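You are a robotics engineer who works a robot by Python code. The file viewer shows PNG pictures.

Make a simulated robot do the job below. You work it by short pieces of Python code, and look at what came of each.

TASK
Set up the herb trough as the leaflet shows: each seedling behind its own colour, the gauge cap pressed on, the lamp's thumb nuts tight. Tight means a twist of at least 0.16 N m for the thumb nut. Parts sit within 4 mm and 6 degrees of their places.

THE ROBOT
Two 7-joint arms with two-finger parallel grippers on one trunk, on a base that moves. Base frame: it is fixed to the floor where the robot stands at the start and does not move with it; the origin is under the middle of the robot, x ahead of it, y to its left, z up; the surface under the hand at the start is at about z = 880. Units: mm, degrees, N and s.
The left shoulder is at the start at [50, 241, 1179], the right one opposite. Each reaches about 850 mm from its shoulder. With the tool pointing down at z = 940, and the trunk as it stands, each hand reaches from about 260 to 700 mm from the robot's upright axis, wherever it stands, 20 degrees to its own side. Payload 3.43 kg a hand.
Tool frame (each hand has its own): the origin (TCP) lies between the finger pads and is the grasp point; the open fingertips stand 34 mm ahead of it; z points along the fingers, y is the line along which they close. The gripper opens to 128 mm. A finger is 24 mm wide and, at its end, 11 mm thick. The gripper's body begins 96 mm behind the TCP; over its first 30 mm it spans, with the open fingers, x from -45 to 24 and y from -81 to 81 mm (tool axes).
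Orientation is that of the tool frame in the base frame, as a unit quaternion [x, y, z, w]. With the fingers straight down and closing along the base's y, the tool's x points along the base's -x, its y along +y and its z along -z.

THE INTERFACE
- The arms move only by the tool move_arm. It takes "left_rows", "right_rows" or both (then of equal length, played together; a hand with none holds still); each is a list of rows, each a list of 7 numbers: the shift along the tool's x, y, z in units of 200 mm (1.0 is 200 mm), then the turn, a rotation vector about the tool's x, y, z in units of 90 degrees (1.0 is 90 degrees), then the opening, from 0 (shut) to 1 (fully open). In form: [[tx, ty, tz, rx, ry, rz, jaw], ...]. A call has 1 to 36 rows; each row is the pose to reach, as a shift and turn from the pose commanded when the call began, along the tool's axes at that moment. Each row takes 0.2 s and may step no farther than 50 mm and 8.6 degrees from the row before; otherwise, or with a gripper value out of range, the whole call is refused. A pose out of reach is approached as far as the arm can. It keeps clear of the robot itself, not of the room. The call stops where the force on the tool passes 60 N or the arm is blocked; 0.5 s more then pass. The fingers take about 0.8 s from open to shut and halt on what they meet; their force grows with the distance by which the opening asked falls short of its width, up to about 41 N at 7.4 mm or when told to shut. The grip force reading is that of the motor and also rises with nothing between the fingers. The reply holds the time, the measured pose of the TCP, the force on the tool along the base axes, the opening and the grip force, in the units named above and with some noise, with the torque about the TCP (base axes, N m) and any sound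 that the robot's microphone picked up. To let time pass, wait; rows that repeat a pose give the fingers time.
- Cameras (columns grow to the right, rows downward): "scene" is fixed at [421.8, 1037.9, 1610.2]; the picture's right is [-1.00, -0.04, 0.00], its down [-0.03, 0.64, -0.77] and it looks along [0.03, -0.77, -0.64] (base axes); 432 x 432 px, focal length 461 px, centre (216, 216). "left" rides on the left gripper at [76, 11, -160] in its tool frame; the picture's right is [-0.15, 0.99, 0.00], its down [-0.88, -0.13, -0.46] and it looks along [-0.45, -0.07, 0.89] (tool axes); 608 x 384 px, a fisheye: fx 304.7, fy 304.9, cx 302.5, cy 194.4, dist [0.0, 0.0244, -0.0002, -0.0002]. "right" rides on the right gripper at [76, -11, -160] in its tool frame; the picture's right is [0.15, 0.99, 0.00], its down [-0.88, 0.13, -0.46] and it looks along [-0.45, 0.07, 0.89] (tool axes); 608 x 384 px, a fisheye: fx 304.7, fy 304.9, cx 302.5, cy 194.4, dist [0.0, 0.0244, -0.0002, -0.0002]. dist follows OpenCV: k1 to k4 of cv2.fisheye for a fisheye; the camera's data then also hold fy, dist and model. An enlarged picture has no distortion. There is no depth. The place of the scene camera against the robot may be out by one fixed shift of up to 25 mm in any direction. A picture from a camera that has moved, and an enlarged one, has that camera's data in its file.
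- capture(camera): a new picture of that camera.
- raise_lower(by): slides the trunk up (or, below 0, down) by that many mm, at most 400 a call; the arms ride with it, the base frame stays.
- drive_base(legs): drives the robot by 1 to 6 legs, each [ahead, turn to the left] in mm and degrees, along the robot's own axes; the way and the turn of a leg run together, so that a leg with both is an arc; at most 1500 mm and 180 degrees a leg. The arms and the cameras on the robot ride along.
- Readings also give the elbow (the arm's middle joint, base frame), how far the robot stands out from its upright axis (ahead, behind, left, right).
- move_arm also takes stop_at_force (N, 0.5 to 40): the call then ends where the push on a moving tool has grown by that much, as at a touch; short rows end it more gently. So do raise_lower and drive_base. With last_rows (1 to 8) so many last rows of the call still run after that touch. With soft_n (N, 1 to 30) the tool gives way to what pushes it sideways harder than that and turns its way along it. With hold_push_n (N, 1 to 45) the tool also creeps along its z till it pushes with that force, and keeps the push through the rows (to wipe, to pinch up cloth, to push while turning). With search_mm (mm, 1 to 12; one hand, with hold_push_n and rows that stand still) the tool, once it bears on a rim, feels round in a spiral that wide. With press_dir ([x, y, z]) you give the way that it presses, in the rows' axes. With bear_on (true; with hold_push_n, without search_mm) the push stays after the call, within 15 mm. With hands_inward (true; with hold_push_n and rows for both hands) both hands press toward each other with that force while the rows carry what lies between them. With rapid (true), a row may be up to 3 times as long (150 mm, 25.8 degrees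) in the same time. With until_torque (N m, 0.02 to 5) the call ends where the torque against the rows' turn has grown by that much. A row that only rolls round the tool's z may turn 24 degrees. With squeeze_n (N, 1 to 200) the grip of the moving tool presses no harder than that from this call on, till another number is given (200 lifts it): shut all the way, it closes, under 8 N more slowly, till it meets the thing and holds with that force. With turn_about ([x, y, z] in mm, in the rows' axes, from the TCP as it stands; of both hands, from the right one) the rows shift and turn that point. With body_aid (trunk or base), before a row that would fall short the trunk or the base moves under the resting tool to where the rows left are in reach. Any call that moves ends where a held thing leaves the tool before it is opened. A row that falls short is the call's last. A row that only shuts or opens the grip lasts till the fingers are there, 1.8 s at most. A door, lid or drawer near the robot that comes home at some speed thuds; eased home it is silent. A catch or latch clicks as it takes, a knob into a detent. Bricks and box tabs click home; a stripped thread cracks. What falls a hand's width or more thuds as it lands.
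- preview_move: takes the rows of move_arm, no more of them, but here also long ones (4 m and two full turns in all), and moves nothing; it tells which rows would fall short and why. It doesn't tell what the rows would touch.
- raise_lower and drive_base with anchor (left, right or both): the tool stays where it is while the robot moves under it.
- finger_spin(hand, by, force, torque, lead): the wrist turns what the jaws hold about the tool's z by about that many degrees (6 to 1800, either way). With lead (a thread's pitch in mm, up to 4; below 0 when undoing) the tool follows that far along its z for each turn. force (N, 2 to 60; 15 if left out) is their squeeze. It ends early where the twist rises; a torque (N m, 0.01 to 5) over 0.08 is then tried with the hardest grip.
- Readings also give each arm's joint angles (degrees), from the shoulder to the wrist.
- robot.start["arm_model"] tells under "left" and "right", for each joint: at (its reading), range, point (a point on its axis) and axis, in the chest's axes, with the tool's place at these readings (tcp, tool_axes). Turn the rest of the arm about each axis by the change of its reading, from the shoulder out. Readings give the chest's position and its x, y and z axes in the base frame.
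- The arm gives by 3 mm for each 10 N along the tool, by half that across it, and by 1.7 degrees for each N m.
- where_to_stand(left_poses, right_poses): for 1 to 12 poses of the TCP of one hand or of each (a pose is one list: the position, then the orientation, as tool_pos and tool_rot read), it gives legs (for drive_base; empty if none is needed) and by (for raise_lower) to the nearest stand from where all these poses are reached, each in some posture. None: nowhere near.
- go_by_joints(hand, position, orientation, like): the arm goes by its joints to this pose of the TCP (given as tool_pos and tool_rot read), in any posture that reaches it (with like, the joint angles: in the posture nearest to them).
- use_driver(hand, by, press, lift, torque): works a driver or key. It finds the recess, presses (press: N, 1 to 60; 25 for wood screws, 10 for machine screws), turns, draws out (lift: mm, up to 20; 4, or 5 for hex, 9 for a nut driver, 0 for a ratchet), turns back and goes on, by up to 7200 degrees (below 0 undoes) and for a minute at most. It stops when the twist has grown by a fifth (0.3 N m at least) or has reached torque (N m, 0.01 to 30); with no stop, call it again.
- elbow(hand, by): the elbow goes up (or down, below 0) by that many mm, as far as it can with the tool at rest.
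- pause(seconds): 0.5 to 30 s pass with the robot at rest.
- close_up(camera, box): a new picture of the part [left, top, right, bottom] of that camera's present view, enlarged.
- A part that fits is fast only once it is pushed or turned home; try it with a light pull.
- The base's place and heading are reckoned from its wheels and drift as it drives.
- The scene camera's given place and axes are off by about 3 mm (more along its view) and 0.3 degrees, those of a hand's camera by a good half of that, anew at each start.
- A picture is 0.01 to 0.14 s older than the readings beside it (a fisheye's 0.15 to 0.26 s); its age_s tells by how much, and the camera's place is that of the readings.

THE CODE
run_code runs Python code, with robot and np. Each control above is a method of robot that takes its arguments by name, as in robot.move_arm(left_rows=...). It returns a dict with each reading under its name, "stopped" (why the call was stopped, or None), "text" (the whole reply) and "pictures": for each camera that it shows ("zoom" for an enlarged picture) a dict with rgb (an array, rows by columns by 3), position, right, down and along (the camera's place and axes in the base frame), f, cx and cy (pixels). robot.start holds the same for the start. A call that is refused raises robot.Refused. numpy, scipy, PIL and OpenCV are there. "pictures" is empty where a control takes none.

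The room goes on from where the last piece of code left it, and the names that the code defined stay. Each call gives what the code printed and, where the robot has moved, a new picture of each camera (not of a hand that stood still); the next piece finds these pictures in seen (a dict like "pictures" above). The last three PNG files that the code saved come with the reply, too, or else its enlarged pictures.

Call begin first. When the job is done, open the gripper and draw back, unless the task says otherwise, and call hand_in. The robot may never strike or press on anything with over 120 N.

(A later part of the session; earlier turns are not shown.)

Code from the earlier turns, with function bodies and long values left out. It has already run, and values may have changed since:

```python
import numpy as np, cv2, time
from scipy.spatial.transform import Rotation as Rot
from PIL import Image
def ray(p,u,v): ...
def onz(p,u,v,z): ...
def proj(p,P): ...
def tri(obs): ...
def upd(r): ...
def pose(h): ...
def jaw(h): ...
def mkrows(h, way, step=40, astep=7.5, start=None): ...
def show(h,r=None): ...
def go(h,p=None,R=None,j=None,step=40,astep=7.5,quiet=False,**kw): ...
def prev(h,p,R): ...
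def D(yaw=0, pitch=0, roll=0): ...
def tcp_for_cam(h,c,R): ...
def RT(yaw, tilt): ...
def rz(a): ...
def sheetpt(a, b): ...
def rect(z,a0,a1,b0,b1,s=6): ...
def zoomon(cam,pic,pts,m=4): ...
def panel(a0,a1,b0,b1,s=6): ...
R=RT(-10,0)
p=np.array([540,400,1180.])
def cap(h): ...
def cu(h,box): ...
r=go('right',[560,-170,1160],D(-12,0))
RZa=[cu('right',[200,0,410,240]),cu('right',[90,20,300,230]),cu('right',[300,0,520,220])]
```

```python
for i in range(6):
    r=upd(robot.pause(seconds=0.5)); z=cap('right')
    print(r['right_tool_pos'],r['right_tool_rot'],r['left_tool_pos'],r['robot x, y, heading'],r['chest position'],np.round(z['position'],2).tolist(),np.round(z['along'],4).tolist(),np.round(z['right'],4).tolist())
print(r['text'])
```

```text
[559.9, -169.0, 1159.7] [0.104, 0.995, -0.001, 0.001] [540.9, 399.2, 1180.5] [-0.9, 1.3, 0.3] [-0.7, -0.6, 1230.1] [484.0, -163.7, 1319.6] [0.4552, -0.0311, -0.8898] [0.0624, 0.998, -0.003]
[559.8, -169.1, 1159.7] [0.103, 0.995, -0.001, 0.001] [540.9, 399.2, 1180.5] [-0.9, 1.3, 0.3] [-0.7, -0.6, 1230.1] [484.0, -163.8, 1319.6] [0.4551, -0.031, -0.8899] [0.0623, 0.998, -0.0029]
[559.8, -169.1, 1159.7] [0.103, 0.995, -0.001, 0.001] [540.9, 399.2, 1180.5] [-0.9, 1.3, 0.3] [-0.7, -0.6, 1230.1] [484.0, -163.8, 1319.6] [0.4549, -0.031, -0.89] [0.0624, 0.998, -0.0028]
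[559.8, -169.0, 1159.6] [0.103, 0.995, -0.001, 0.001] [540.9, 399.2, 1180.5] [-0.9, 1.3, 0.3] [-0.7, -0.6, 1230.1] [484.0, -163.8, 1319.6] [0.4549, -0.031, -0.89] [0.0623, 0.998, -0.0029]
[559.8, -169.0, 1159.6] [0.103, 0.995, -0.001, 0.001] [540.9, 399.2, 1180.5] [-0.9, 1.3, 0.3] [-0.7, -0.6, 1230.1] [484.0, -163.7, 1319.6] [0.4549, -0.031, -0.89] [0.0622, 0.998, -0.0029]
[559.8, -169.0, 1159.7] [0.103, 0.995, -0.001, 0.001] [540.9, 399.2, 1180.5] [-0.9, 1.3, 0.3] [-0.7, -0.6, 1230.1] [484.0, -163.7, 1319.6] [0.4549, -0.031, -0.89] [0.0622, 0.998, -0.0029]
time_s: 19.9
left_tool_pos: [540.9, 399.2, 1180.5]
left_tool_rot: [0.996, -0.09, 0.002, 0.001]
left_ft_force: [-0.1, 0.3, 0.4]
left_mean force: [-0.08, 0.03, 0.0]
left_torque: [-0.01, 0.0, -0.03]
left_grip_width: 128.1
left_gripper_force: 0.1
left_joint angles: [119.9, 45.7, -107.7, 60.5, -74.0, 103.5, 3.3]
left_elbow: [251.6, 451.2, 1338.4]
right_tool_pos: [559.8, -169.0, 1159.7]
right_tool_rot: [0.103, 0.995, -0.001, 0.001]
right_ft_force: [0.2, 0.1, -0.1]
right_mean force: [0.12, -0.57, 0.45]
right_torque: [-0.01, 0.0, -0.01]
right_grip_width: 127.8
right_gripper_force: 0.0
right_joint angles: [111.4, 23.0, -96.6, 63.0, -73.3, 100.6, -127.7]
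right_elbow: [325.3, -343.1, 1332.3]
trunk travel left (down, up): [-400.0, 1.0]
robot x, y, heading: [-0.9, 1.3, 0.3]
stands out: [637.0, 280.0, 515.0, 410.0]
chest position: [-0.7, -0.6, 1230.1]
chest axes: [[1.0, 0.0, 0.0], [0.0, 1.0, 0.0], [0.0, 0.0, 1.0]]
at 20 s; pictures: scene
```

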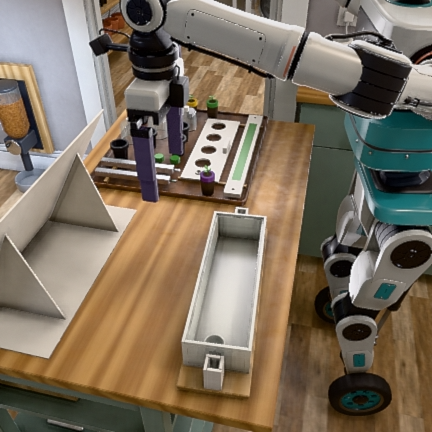

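```python
r=go('right',[450,-60,1130],D(-12,0)); upd(robot.pause(seconds=0.5))
Rb=cap('right')
RZb=[cu('right',[100,0,330,240]),cu('right',[250,0,480,240])]
for i,z in enumerate(RZb): Image.fromarray(z['rgb']).save(f'a{i}.png')
```

```text
right t 21.1 pos [ 448.8  -59.6 1130.6] z [0.0, 0.0, -1.0] y [0.207, 0.978, 0.0] F [1.0, 1.0, 0.2] T [0.02, 0.03, 0.01] w 127.8 gf 0.0 stop: None
at 22 s; pictures: scene, right, a0.png, a1.png
```

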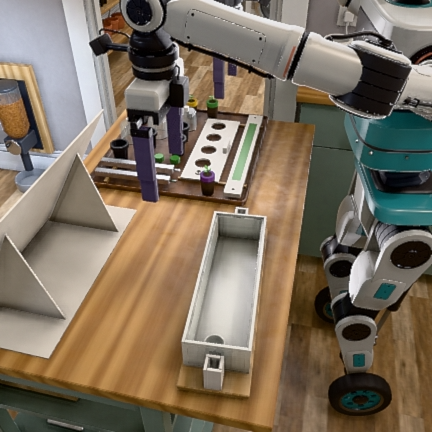

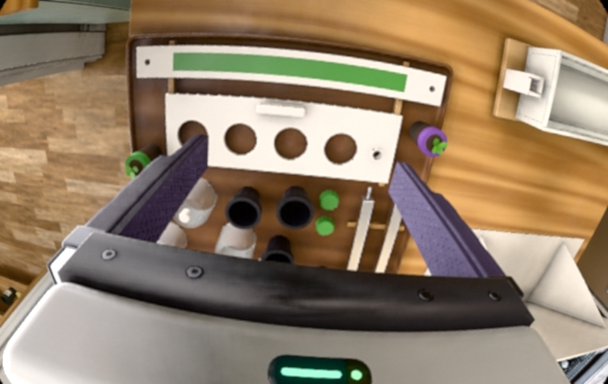

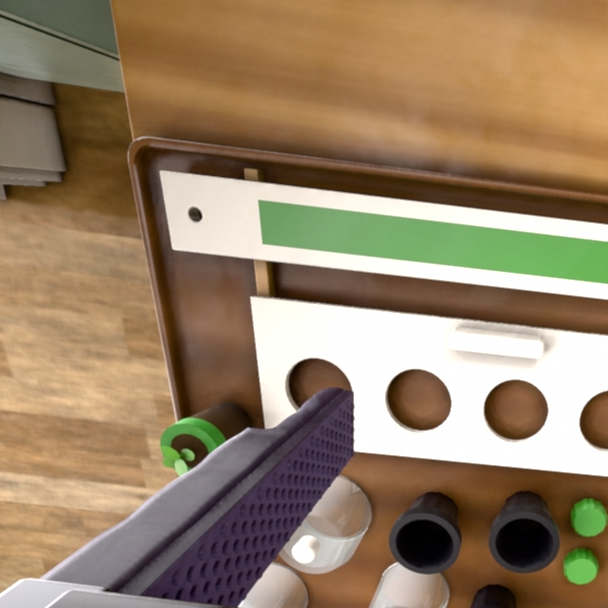

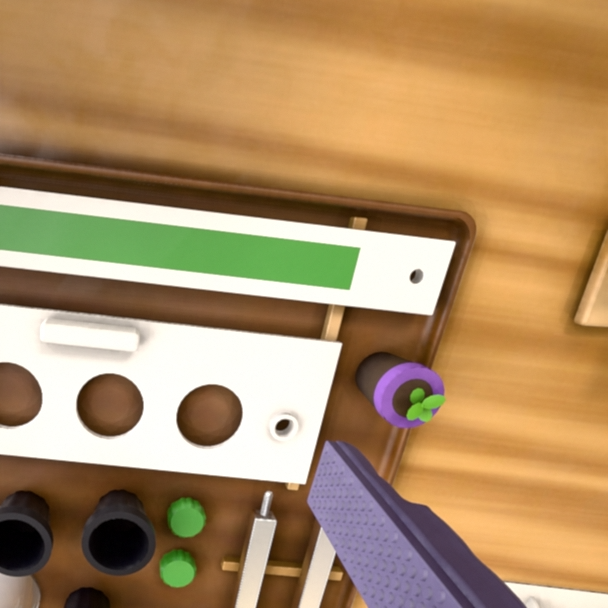

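```python
A0,A1,A2=RZa;B0,B1=RZb
T={'deckc1':[(A2,397,173),(B1,342,343)],'deckc2':[(A2,339,345),(B1,306,484)],'deckc3':[(A0,139,19),(B0,251,296)],
'green1':[(A2,435,51),(B1,360,248)],'green2':[(A2,418,102),(B1,350,289)],'lamphole':[(A2,490,87),(B1,416,276)],
'boss':[(A2,325,274),(B1,283,427)],'nut1':[(A2,208,389),(B1,186,519)],'nut2':[(A2,190,450),(B1,178,570)],
'pot1':[(A2,147,399),(B1,119,540)],'pot2':[(A0,332,347),(B0,426,541)],'dome1':[(A0,192,349),(B0,303,551)],
'purple':[(A2,483,214),(B1,409,397)],'stud':[(A2,299,355),(B1,268,493)],'rest':[(A2,236,441),(B1,223,562)],'handle':[(A2,84,147),(B1,41,330)]}
for k,o in T.items(): print(k,*tri(o))
for k,(u,v,z) in dict(floattop=(260,580,965),floatcork=(263,538,910),cap=(78,542,925),orange=(188,553,945),dome2=(97,477,955),dome3=(291,475,955),dome4=(343,577,955),pot3=(397,480,935),pot4=(490,563,935),yellow=(88,333,945),green=(66,208,945)).items():
    print(k,onz(A0,u,v,z))
```

```text
deckc1 [462.4  74.8 897.9] [0.5 0.5]
deckc2 [561.4  58.4 899.1] [0.3 0.3]
deckc3 [ 408.1 -242.9  897.5] [0.5 0.5]
green1 [405.8  77.9 905. ] [0.3 0.3]
green2 [428.5  74.2 905.3] [0.3 0.3]
lamphole [423.8 114.  903.5] [0.3 0.3]
boss [515.7  38.8 902.9] [0.2 0.2]
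nut1 [585.9 -27.8 897.4] [0.2 0.2]
nut2 [631.9 -35.4 894.2] [0.5 0.5]
pot1 [582.7 -77.1 928.2] [0. 0.]
pot2 [ 579.1 -149.2  929. ] [0.5 0.5]
dome1 [ 569.9 -229.4  950.3] [0.1 0.1]
purple [487.6 104.1 939.7] [0.6 0.6]
stud [565.8  31.  901.5] [0.1 0.1]
rest [628.5  -0.1 890.9] [1. 1.]
handle [ 439.4 -115.9  912.7] [1. 1.]
floattop [ 717.9 -203.1  965. ]
floatcork [ 718.2 -203.9  910. ]
cap [ 705.  -331.8  925. ]
orange [ 706.7 -251.5  945. ]
dome2 [ 643.3 -297.5  955. ]
dome3 [ 649.2 -178.5  955. ]
dome4 [ 725.4 -149.   955. ]
pot3 [ 666. -111.  935.]
pot4 [733.3 -46.4 935. ]
yellow [ 558.4 -288.2  945. ]
green [ 493.6 -286.2  945. ]
at 22 s; pictures: none, as the robot has not moved
```

```python
r=go('left',[420,420,1230],D(80),astep=8)
r=upd(robot.raise_lower(by=-50)); print(r['trunk travel left (down, up)'],r['left_joint angles'])
def camR(p): 
    M=np.stack([p['right'],p['down'],p['along']],1); return Rot.from_matrix(M)
CAL={'left':np.zeros(6),'right':np.zeros(6)}
def corr(p,c=None):
    if 'raw' in p: p=p['raw']
    if c is None: c=CAL[p['hand']]
    R=camR(p); M=(R*Rot.from_rotvec(c[3:])).as_matrix()
    q=dict(p); q['position']=np.array(p['position'])+R.apply(c[:3]); q['right'],q['down'],q['along']=M.T; q['raw']=p
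    return q
def cap(h):
    p=dict(robot.capture(camera=h)['pictures'][h]); p['hand']=h; p['tool']=pose(h); return corr(p)
def cu(h,box):
    p=dict(robot.close_up(camera=h,box=[int(round(b)) for b in box])['pictures']['zoom']); p['hand']=h; p['tool']=pose(h); return corr(p)
def zat(h,P,half=30,pic=None):
    pic=pic or cap(h); u,v=proj(pic,P)[0]
    u=np.clip(u,half,608-half); v=np.clip(v,half,384-half)
    return cu(h,[u-half,v-half,u+half,v+half])
def sv(ims,name='a.png',cols=3,size=None):
    ims=[i['rgb'] if isinstance(i,dict) else i for i in ims]
    if size: ims=[cv2.resize(i,(size,size*i.shape[0]//i.shape[1]),interpolation=cv2.INTER_AREA) for i in ims]
    H=max(i.shape[0] for i in ims);W=max(i.shape[1] for i in ims)
    cols=min(cols,len(ims));rows=(len(ims)+cols-1)//cols
    o=np.zeros((rows*H,cols*W,3),np.uint8)
    for k,i in enumerate(ims): o[k//cols*H:k//cols*H+i.shape[0],k%cols*W:k%cols*W+i.shape[1]]=i
    Image.fromarray(o).save(name)
def settle(t=0.5): return upd(robot.pause(seconds=t))
print(onz(B0,259,201,905),onz(B0,262,244,905))
GE=[np.array([417,76,905.]),np.array([366,-222,905.])]
CV={'left':[],'right':[]}
def calshot(h):
    settle(); pic=cap(h); out=[]
    for e in GE:
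        u,v=proj(pic,e)[0]
        if 25<u<583 and 20<v<235: out.append(zat(h,e,36,pic))
        else: out.append(None)
    CV[h].append((pic,out)); return out
o=calshot('right'); sv([x for x in o if x])
```

```text
left t 24.5 pos [ 419.9  418.3 1229.3] z [-0.003, 0.003, -1.0] y [-0.986, 0.165, 0.003] F [-0.1, 0.0, 0.1] T [0.02, 0.01, 0.01] w 128.1 gf 0.1 stop: None
[-350.0, 51.0] [139.5, 62.3, -113.9, 85.8, -69.5, 112.4, -76.8]
[ 355.7 -218.9  905. ] [ 378.7 -223.6  905. ]
at 26 s; pictures: scene, right, left, a.png
```

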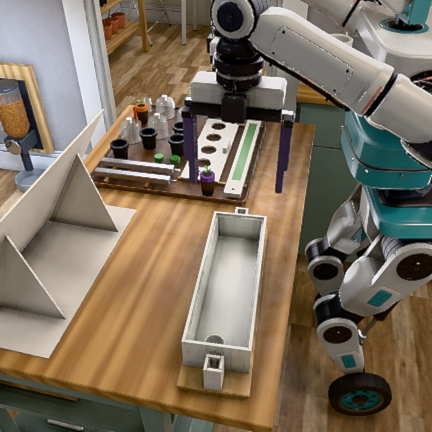

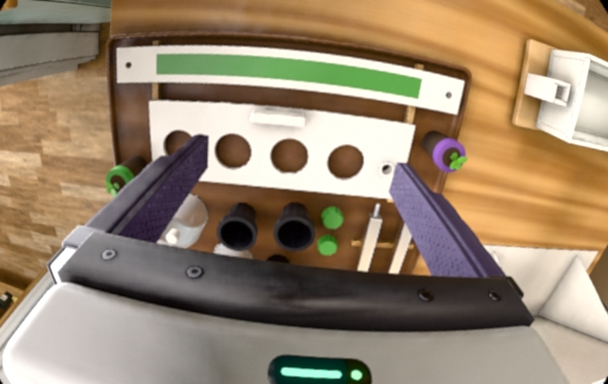

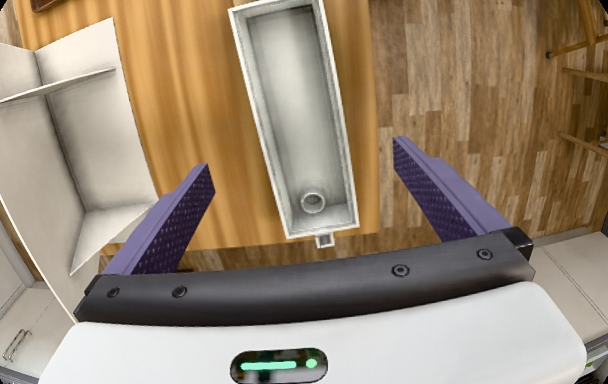

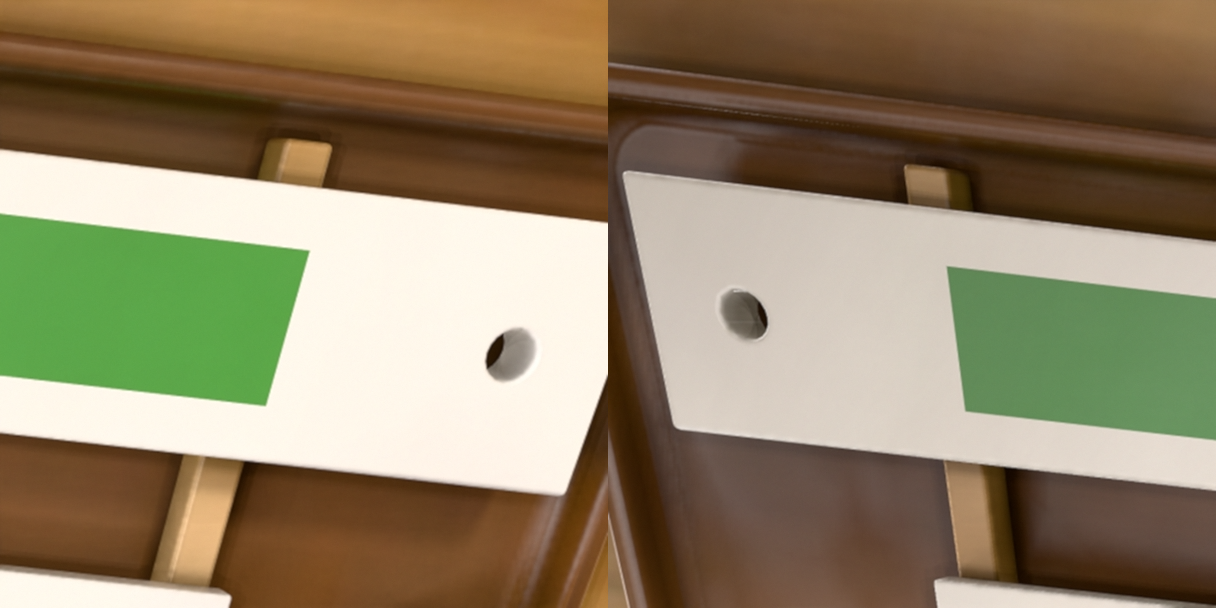

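```python
def goto(h,p,R,via=None,**kw):
    # splits long turns
    p0,R0=pose(h)
    return go(h,p,R,astep=8,**kw)
allz=[]
for p,R in [([410,50,1040],D(-12)),([370,-210,1040],D(-12)),([400,-180,1060],D(-100)),([400,20,1100],D(-100)),([410,40,1060],D(-185)),([380,-210,1050],D(-190)),([440,-80,1130],D(-190,-15))]:
    rows=mkrows('right',[(p,R,1.0)],100,20); t=robot.preview_move(right_rows=rows)['text']
    if 'every row' not in t: print('skip',p,t); continue
    r=goto('right',p,R); print(r['right_joint angles'])
    allz+= [x for x in calshot('right') if x]
sv(allz,cols=5,size=300)
```

```text
right t 27.5 pos [ 408.1   51.  1039.3] z [-0.004, 0.002, -1.0] y [0.209, 0.978, 0.002] F [0.3, -0.1, -0.3] T [0.04, 0.0, 0.0] w 127.8 gf 0.0 stop: None
[110.8, 3.8, -97.0, 86.4, -68.7, 86.1, -87.4]
right t 29.8 pos [ 370.6 -211.8 1040.8] z [0.004, 0.002, -1.0] y [0.207, 0.978, 0.002] F [0.7, 0.3, 0.1] T [0.01, -0.03, -0.01] w 127.8 gf 0.0 stop: None
[115.1, 53.6, -99.3, 120.8, -71.8, 91.8, -101.7]
right t 33.2 pos [ 401.4 -180.6 1060.3] z [-0.003, 0.0, -1.0] y [0.984, -0.178, -0.003] F [-0.3, 0.5, 0.3] T [-0.02, -0.01, -0.03] w 127.8 gf 0.1 stop: None
[122.2, 43.9, -106.7, 111.8, -66.4, 87.7, -15.6]
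right t 35.3 pos [ 397.2   20.7 1099.1] z [-0.003, -0.003, -1.0] y [0.985, -0.175, -0.003] F [0.7, 0.6, -0.9] T [0.0, -0.01, -0.01] w 127.8 gf 0.0 stop: None
[121.6, 8.4, -98.9, 88.5, -58.4, 87.8, -2.9]
right t 38.4 pos [ 412.5   39.5 1060. ] z [-0.002, -0.004, -1.0] y [-0.086, -0.996, 0.004] F [0.5, -0.1, -0.1] T [0.02, -0.01, 0.01] w 127.8 gf 0.1 stop: None
[128.4, 0.9, -114.9, 85.7, -48.0, 74.4, 74.9]
right t 40.7 pos [ 380.4 -209.6 1047.9] z [0.002, 0.004, -1.0] y [-0.175, -0.985, -0.004] F [0.6, 0.5, 0.6] T [-0.02, -0.01, -0.02] w 127.8 gf 0.1 stop: None
[138.6, 45.8, -127.3, 118.4, -60.9, 76.7, 68.4]
right t 42.6 pos [ 439.8  -80.5 1132. ] z [0.257, -0.041, -0.966] y [-0.174, -0.985, -0.005] F [0.1, 0.4, 0.4] T [0.02, 0.03, 0.0] w 127.8 gf 0.0 stop: None
[140.4, 21.2, -115.8, 102.8, -60.1, 75.9, 79.4]
at 43 s; pictures: scene, right, a.png
```

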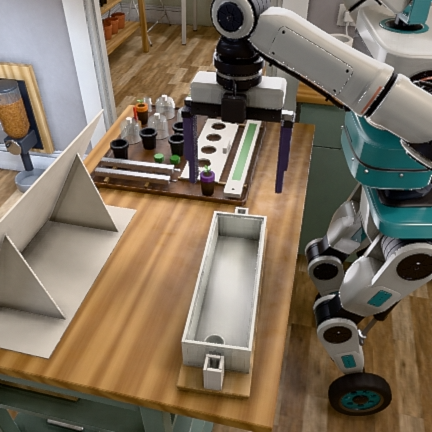

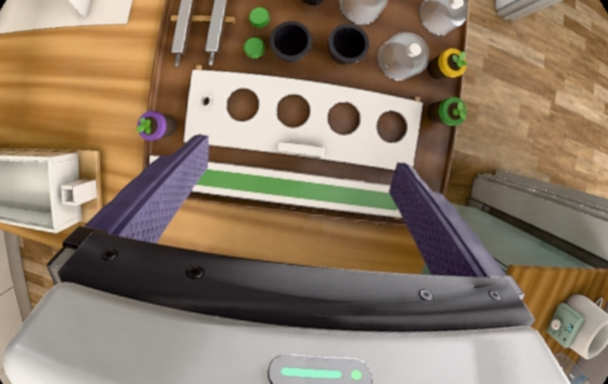

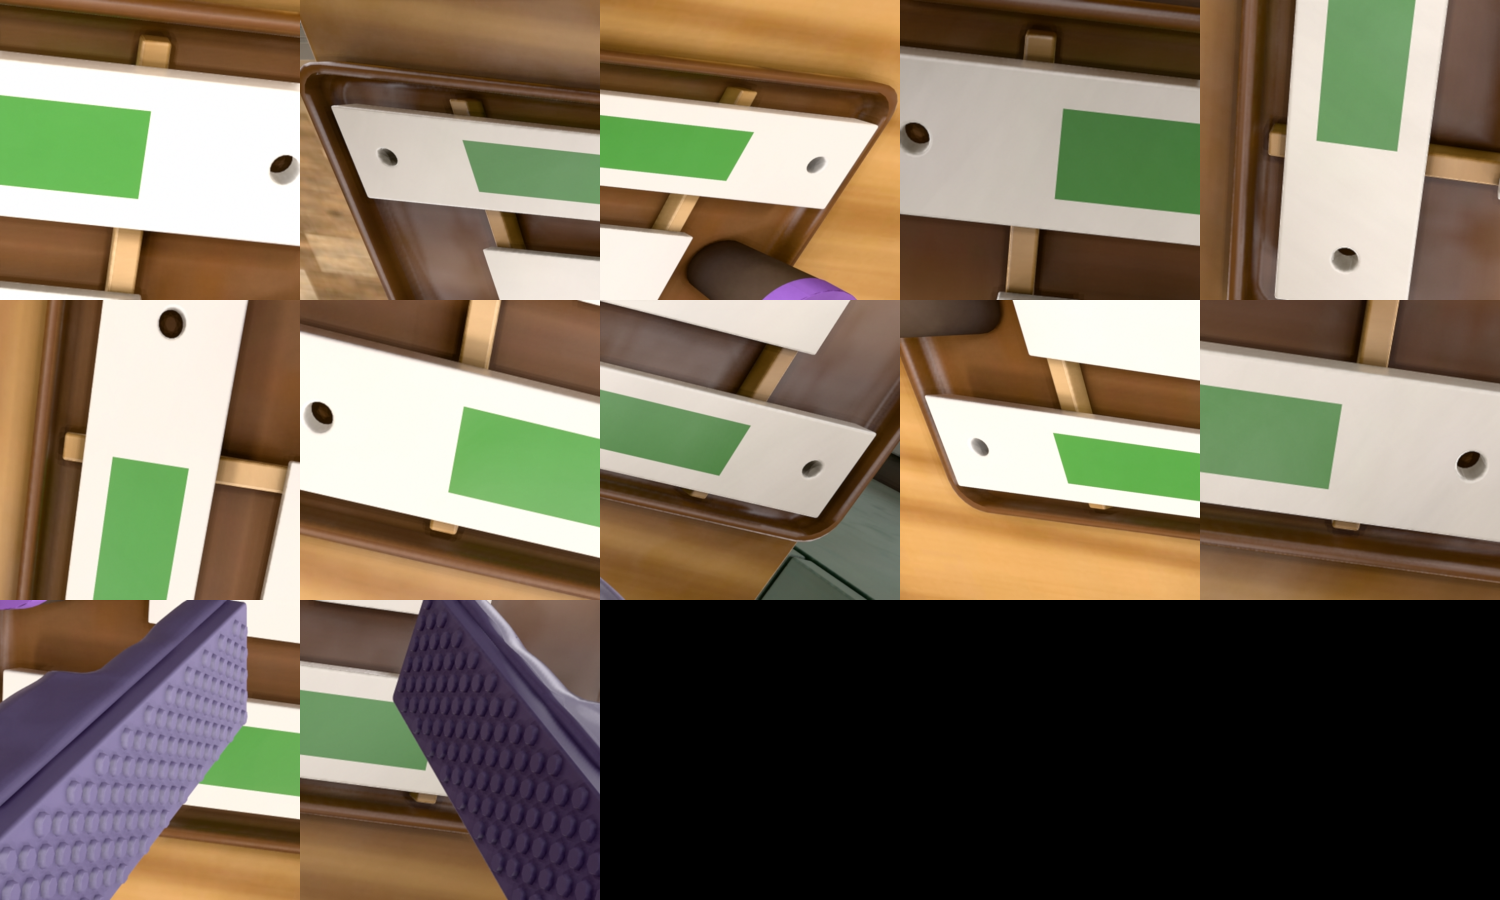

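```python
from scipy.optimize import least_squares
GC=np.array([[405.8,77.9,905],[428.5,74.2,905],[355.7,-218.9,905],[378.7,-223.6,905]])
def corners(z,e):
    im=z['rgb'].astype(float); g=im[...,1]-(im[...,0]+im[...,2])/2
    m=((g>15)&(im[...,1]>im[...,0]+10)).astype(np.uint8)
    n,lab,st,_=cv2.connectedComponentsWithStats(m)
    k=1+np.argmax(st[1:,4]); m=(lab==k).astype(np.uint8)
    c=max(cv2.findContours(m,cv2.RETR_EXTERNAL,cv2.CHAIN_APPROX_NONE)[0],key=len)
    ap=cv2.approxPolyDP(c,6,True)[:,0,:].astype(np.float32)
    gray=im[...,0].astype(np.float32); out=[]
    for i in (2*e,2*e+1):
        uv=proj(z,GC[i])[0]; d=np.linalg.norm(ap-uv,axis=1); j=np.argmin(d)
        if d[j]>35: continue
        q=cv2.cornerSubPix(gray,ap[j].reshape(1,1,2).copy(),(9,9),(1,1),(3,50,0.001))[0,0]
        out.append((i,q[0]+0.5,q[1]+0.5))
    return out
def calobs(h,skip=()):
    O=[]
    for k,(pic,zs) in enumerate(CV[h]):
        if k in skip: continue
        for e,z in enumerate(zs):
            if z is None: continue
            for i,u,v in corners(z,e): O.append((k,z,i,u,v))
    return O
def calfit(O):
    def res(x):
        X=x[6:].reshape(4,3);r=[]
        for k,z,i,u,v in O:
            q=corr(z,x[:6]); o,d=ray(q,u,v); w=X[i]-o; r+=list(w-d*(w@d))
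        return np.r_[r,x[:3]/1.7*0.3,x[3:6]/0.003*0.3]
    s=least_squares(res,np.r_[np.zeros(6),GC.ravel()],x_scale=np.r_[1,1,1,.003,.003,.003,np.ones(12)])
    r=s.fun[:-6].reshape(-1,3)
    print('dt',np.round(s.x[:3],2).tolist(),'drot deg',np.round(np.degrees(s.x[3:6]),3).tolist(),'rms',np.sqrt((r**2).sum(1).mean()))
    print(s.x[6:].reshape(4,3))
    for (k,z,i,u,v),e in zip(O,r): print(k,i,np.round(e,2).tolist(),end='; ')
    return s.x
OR=calobs('right',skip=(7,)); xr=calfit(OR)
```

```text
dt [-0.01, 3.35, 1.87] drot deg [0.399, -0.009, 0.141] rms 0.6828364410781887
[[ 406.6   77.3  909. ]
 [ 430.    73.2  909. ]
 [ 355.6 -217.   908.2]
 [ 379.1 -221.   908.2]]
0 0 [-0.46, -1.16, -0.51]; 0 1 [-0.48, -1.08, -0.5]; 0 2 [-0.29, -0.35, 0.19]; 0 3 [-0.35, -0.41, 0.2]; 1 0 [0.16, 0.43, 0.07]; 1 1 [0.2, 0.41, 0.09]; 1 2 [-0.37, 0.26, -0.27]; 1 3 [-0.34, 0.14, -0.18]; 2 0 [0.94, 0.07, 0.42]; 2 1 [0.89, 0.15, 0.55]; 2 2 [0.68, 0.43, 0.12]; 2 3 [0.68, 0.42, 0.17]; 3 2 [-0.14, 0.24, -0.06]; 3 3 [-0.19, 0.28, -0.09]; 4 0 [-0.1, 0.69, -0.03]; 4 1 [-0.18, 0.65, -0.05]; 5 0 [0.04, -0.01, -0.01]; 5 1 [0.08, -0.02, -0.02]; 5 2 [0.38, -0.11, -0.06]; 5 3 [0.46, 0.02, -0.18]; 6 0 [-0.58, -0.02, 0.07]; 6 1 [-0.52, -0.11, -0.07]; 6 2 [-0.25, -0.47, 0.09]; 6 3 [-0.27, -0.45, 0.08];
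at 43 s; pictures: none, as the robot has not moved
```

```python
CAL['right']=xr[:6].copy()
r=go('right',[640,-170,1090],D(-190,-25)); settle()
Rc=cap('right')
RZc=[cu('right',[130,0,330,200]),cu('right',[280,0,480,200])]
FT={}
def tipshots(h,js=(1.0,0.5,0.15)):
    out=[]
    for j in js:
        go(h,j=j,quiet=True); settle(1.0); p,R=pose(h); w=jaw(h); pic=cap(h)
        for sg in(-1,1):
            z=zat(h,p+R.apply([0,sg*w/2,34]),25,pic); z['w']=w; z['sg']=sg; out.append(z)
    return out
FT['right']=tipshots('right')
def mark(z,P,col=(255,0,0),im=None,r=3):
    im=(z['rgb'].copy() if im is None else im)
    for u,v in proj(z,P):
        if abs(u)<5000 and abs(v)<5000: cv2.circle(im,(int(round((u-.5)*16)),int(round((v-.5)*16))),int(r*16),col,1,cv2.LINE_AA,4)
    return im
def tipmarks(z):
    p,R=z['tool']; return mark(z,p+R.apply([[x,z['sg']*z['w']/2,34] for x in(-12,0,12)]))
sv([tipmarks(z) for z in FT['right']],'b.png',cols=3)
sv(RZc)
go('right',j=1.0)
```

```text
right t 44.7 pos [ 637.3 -168.9 1091.3] z [0.416, -0.077, -0.906] y [-0.172, -0.985, 0.005] F [-0.2, -0.4, 0.2] T [0.0, -0.03, -0.01] w 127.8 gf 0.1 stop: None
right t 51.8 pos [ 637.4 -169.2 1090. ] z [0.418, -0.075, -0.905] y [-0.17, -0.985, 0.003] F [0.1, -0.3, 1.0] T [0.01, 0.02, 0.0] w 127.9 gf 0.0 stop: None
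at 52 s; pictures: scene, right, b.png, a.png
```

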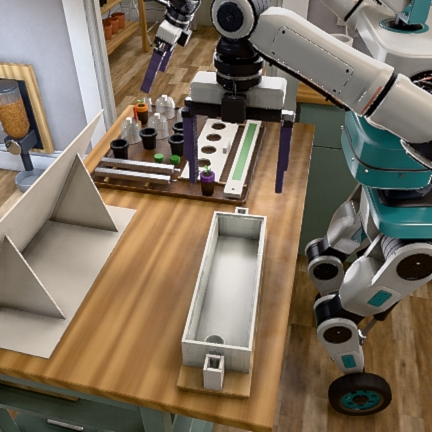

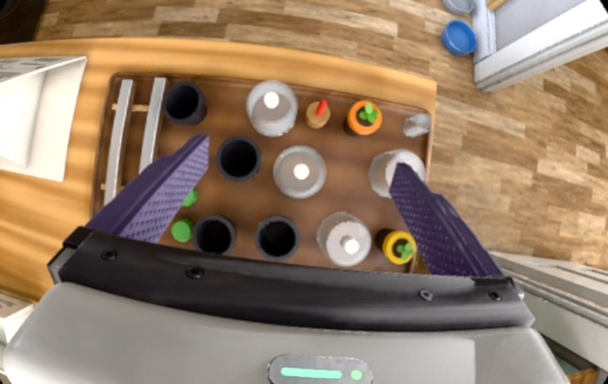

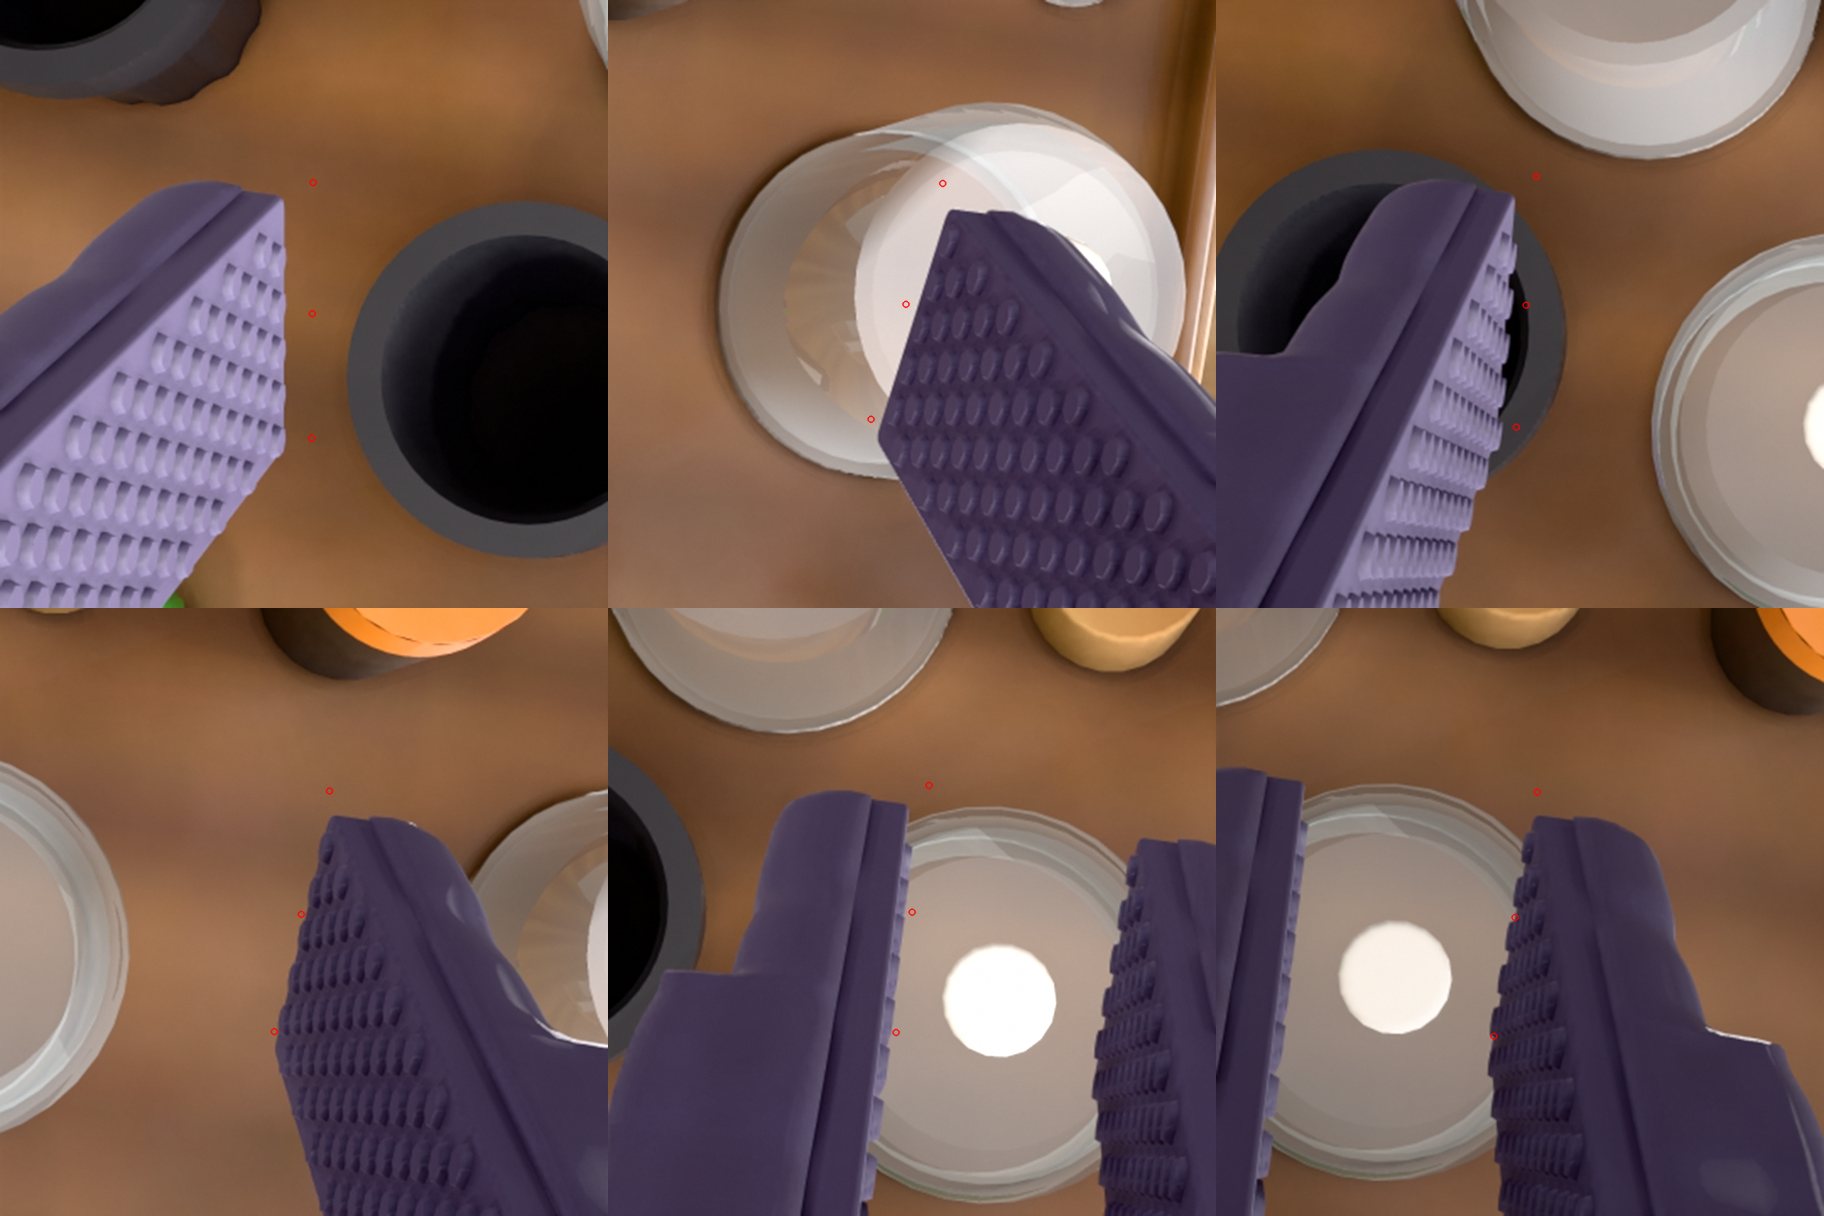

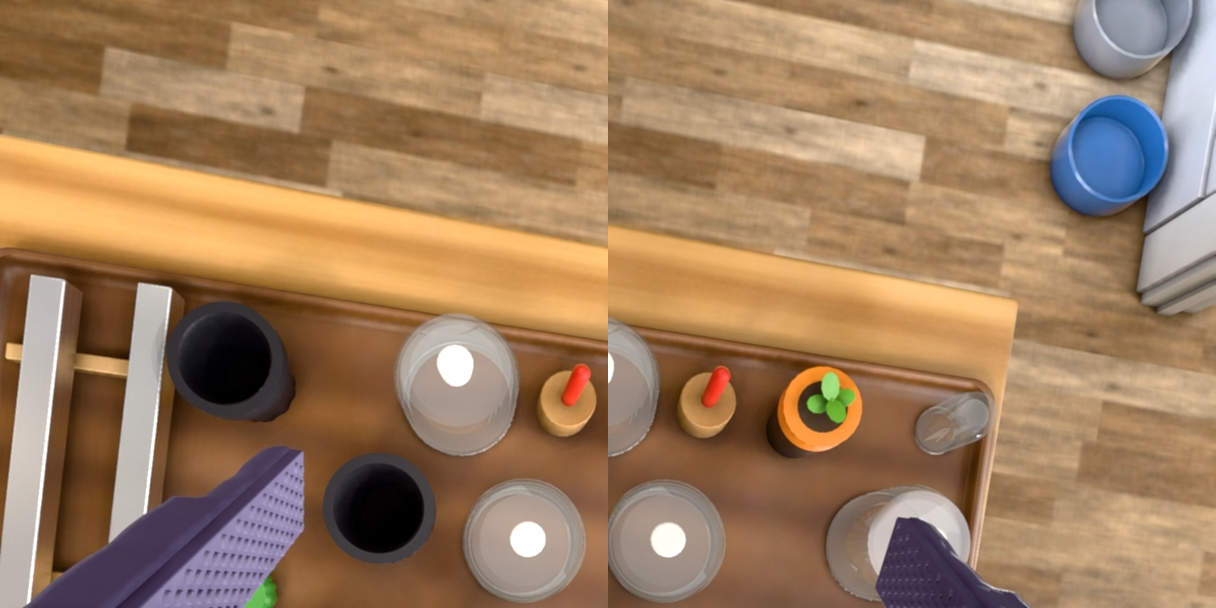

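```python
r=go('right',[480,-380,1130],D(-190,-10))
allz=[]
for p,R in [([410,200,1120],D(80)),([400,40,1060],D(80)),([400,-60,1100],D(80)),([420,40,1050],D(0)),([400,-80,1080],D(-12)),([420,30,1060],D(90)),([410,60,1060],D(168)),([400,60,1080],D(255))]:
    rows=mkrows('left',[(p,R,1.0)],100,20); t=robot.preview_move(left_rows=rows)['text']
    if 'every row' not in t: print('skip',p,t); continue
    r=goto('left',p,R); print(r['left_joint angles'])
    if r['stopped']: break
    allz+= [x for x in calshot('left') if x]
sv(allz,cols=5,size=300)
```

```text
right t 53.8 pos [ 479.9 -379.6 1129.9] z [0.165, -0.031, -0.986] y [-0.176, -0.984, 0.001] F [-0.2, -0.5, 0.4] T [-0.02, 0.0, 0.01] w 127.9 gf 0.0 stop: None
left t 55.6 pos [ 411.   199.1 1122.1] z [-0.001, 0.002, -1.0] y [-0.985, 0.173, 0.002] F [0.0, 0.4, -0.9] T [-0.03, 0.05, 0.01] w 128.1 gf 0.0 stop: None
[132.6, 42.8, -110.7, 104.1, -58.4, 92.7, -43.6]
left t 57.8 pos [ 398.5   38.2 1060.2] z [-0.004, 0.002, -1.0] y [-0.985, 0.17, 0.004] F [-0.5, -0.1, -0.2] T [0.01, 0.02, -0.02] w 128.1 gf 0.1 stop: None
[124.9, 17.7, -109.1, 100.7, -58.1, 78.5, -26.0]
left t 59.3 pos [ 398.2  -57.5 1097.7] z [0.004, 0.001, -1.0] y [-0.984, 0.179, -0.004] F [-0.2, 0.2, 0.7] T [-0.02, 0.0, 0.01] w 128.1 gf 0.1 stop: None
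[124.8, 1.1, -103.0, 82.8, -53.9, 84.2, -24.6]
left t 62.1 pos [ 420.9   38.1 1050.4] z [-0.002, 0.006, -1.0] y [0.0, 1.0, 0.006] F [0.4, -0.3, -1.0] T [0.01, 0.02, 0.0] w 128.1 gf 0.1 stop: None
[112.8, 18.9, -98.2, 96.2, -68.4, 87.6, -104.7]
left t 63.9 pos [ 398.2  -78.5 1080.7] z [-0.002, 0.0, -1.0] y [0.207, 0.978, -0.0] F [-0.5, -0.3, -0.9] T [-0.03, -0.02, 0.01] w 128.1 gf 0.1 stop: None
[114.4, -1.1, -93.2, 80.3, -65.4, 90.6, -111.2]
left t 67.4 pos [ 419.6   29.6 1059.2] z [-0.006, 0.0, -1.0] y [-1.0, 0.003, 0.006] F [0.0, 0.5, -0.6] T [0.01, 0.0, 0.0] w 128.1 gf 0.0 stop: None
[123.8, 15.2, -110.0, 94.6, -57.5, 79.1, -19.8]
left t 70.3 pos [ 411.    58.8 1060.4] z [-0.002, 0.0, -1.0] y [-0.205, -0.979, 0.0] F [-0.5, 0.6, 0.5] T [-0.01, -0.01, 0.02] w 128.1 gf 0.0 stop: None
[136.0, 15.2, -124.0, 100.4, -46.8, 69.4, 51.3]
left t 73.4 pos [ 400.4   59.5 1080.3] z [0.004, -0.002, -1.0] y [0.967, -0.255, 0.004] F [0.5, -0.6, 0.0] T [0.03, 0.0, -0.01] w 128.1 gf 0.2 stop: None
[143.5, 13.2, -128.7, 101.8, -39.0, 67.2, 134.2]
at 74 s; pictures: scene, right, left, a.png
```

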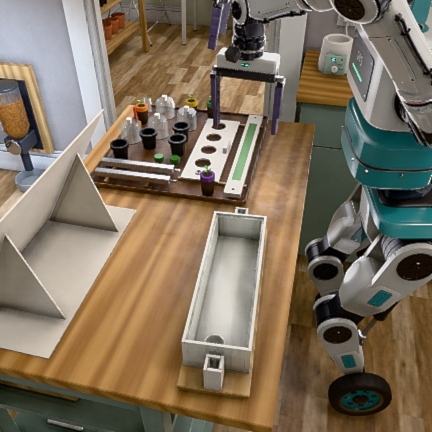

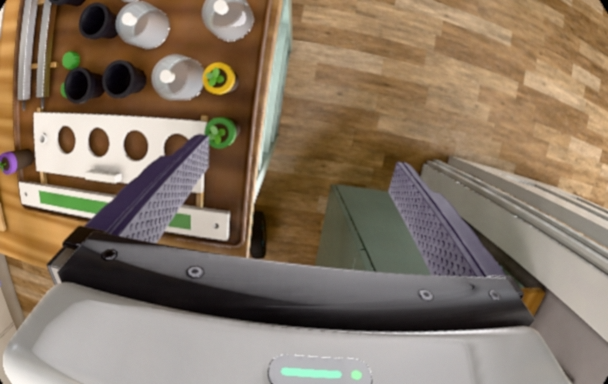

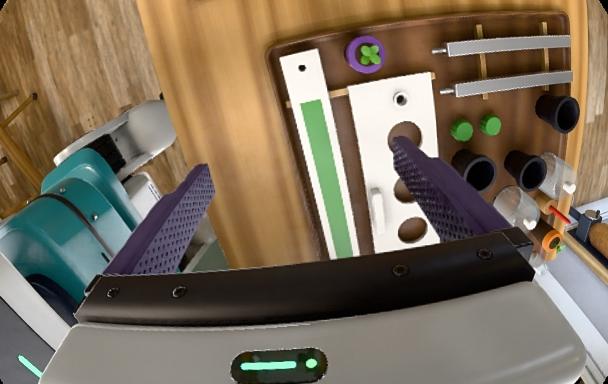

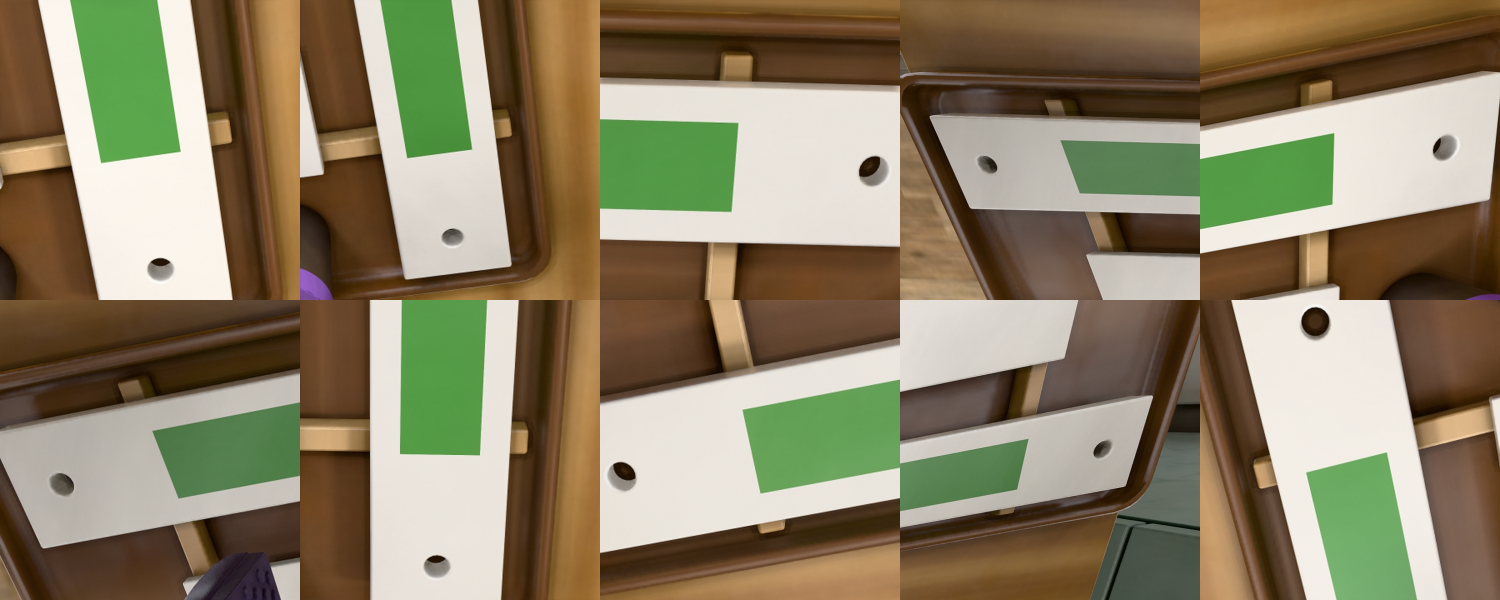

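```python
OL=calobs('left'); xl=calfit(OL)
CAL['left']=xl[:6].copy()
r=goto('left',[470,330,1100],D(170))
FT['left']=tipshots('left')
sv([tipmarks(z) for z in FT['left']],'b.png',cols=3)
go('left',j=1.0)
```

```text
dt [1.07, 0.49, 0.73] drot deg [0.194, 0.052, 0.053] rms 0.4093766227477612
[[ 406.5   76.6  908.7]
 [ 429.9   72.6  908.7]
 [ 356.4 -215.8  908.8]
 [ 379.7 -219.7  908.9]]
1 0 [-0.03, -0.07, -0.03]; 1 1 [0.03, -0.1, -0.03]; 2 0 [0.02, -0.31, -0.18]; 2 1 [0.05, -0.32, -0.17]; 3 0 [-0.43, 0.1, -0.08]; 3 1 [-0.41, 0.1, -0.11]; 3 2 [-0.15, 0.01, -0.02]; 3 3 [-0.17, -0.05, 0.03]; 4 0 [-0.19, -0.03, -0.06]; 4 1 [-0.23, 0.0, -0.07]; 4 2 [0.09, 0.08, -0.03]; 4 3 [0.1, 0.07, -0.02]; 5 0 [0.51, 0.45, 0.17]; 5 1 [0.53, 0.45, 0.2]; 6 0 [-0.46, 0.25, 0.15]; 6 1 [-0.44, 0.26, 0.11]; 6 2 [0.06, -0.1, 0.05]; 6 3 [0.07, -0.02, -0.01]; 7 0 [0.58, -0.39, 0.02]; 7 1 [0.49, -0.4, 0.07]; left t 76.5 pos [ 468.7  328.9 1099. ] z [-0.003, -0.006, -1.0] y [-0.175, -0.984, 0.006] F [0.2, 0.0, -0.3] T [-0.02, -0.03, -0.03] w 128.1 gf 0.0 stop: None
left t 83.2 pos [ 468.6  328.7 1099.1] z [-0.004, 0.002, -1.0] y [-0.171, -0.985, -0.002] F [0.7, 0.1, -0.7] T [-0.02, -0.02, -0.01] w 128.1 gf 0.1 stop: None
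at 83 s; pictures: scene, left, b.png
```

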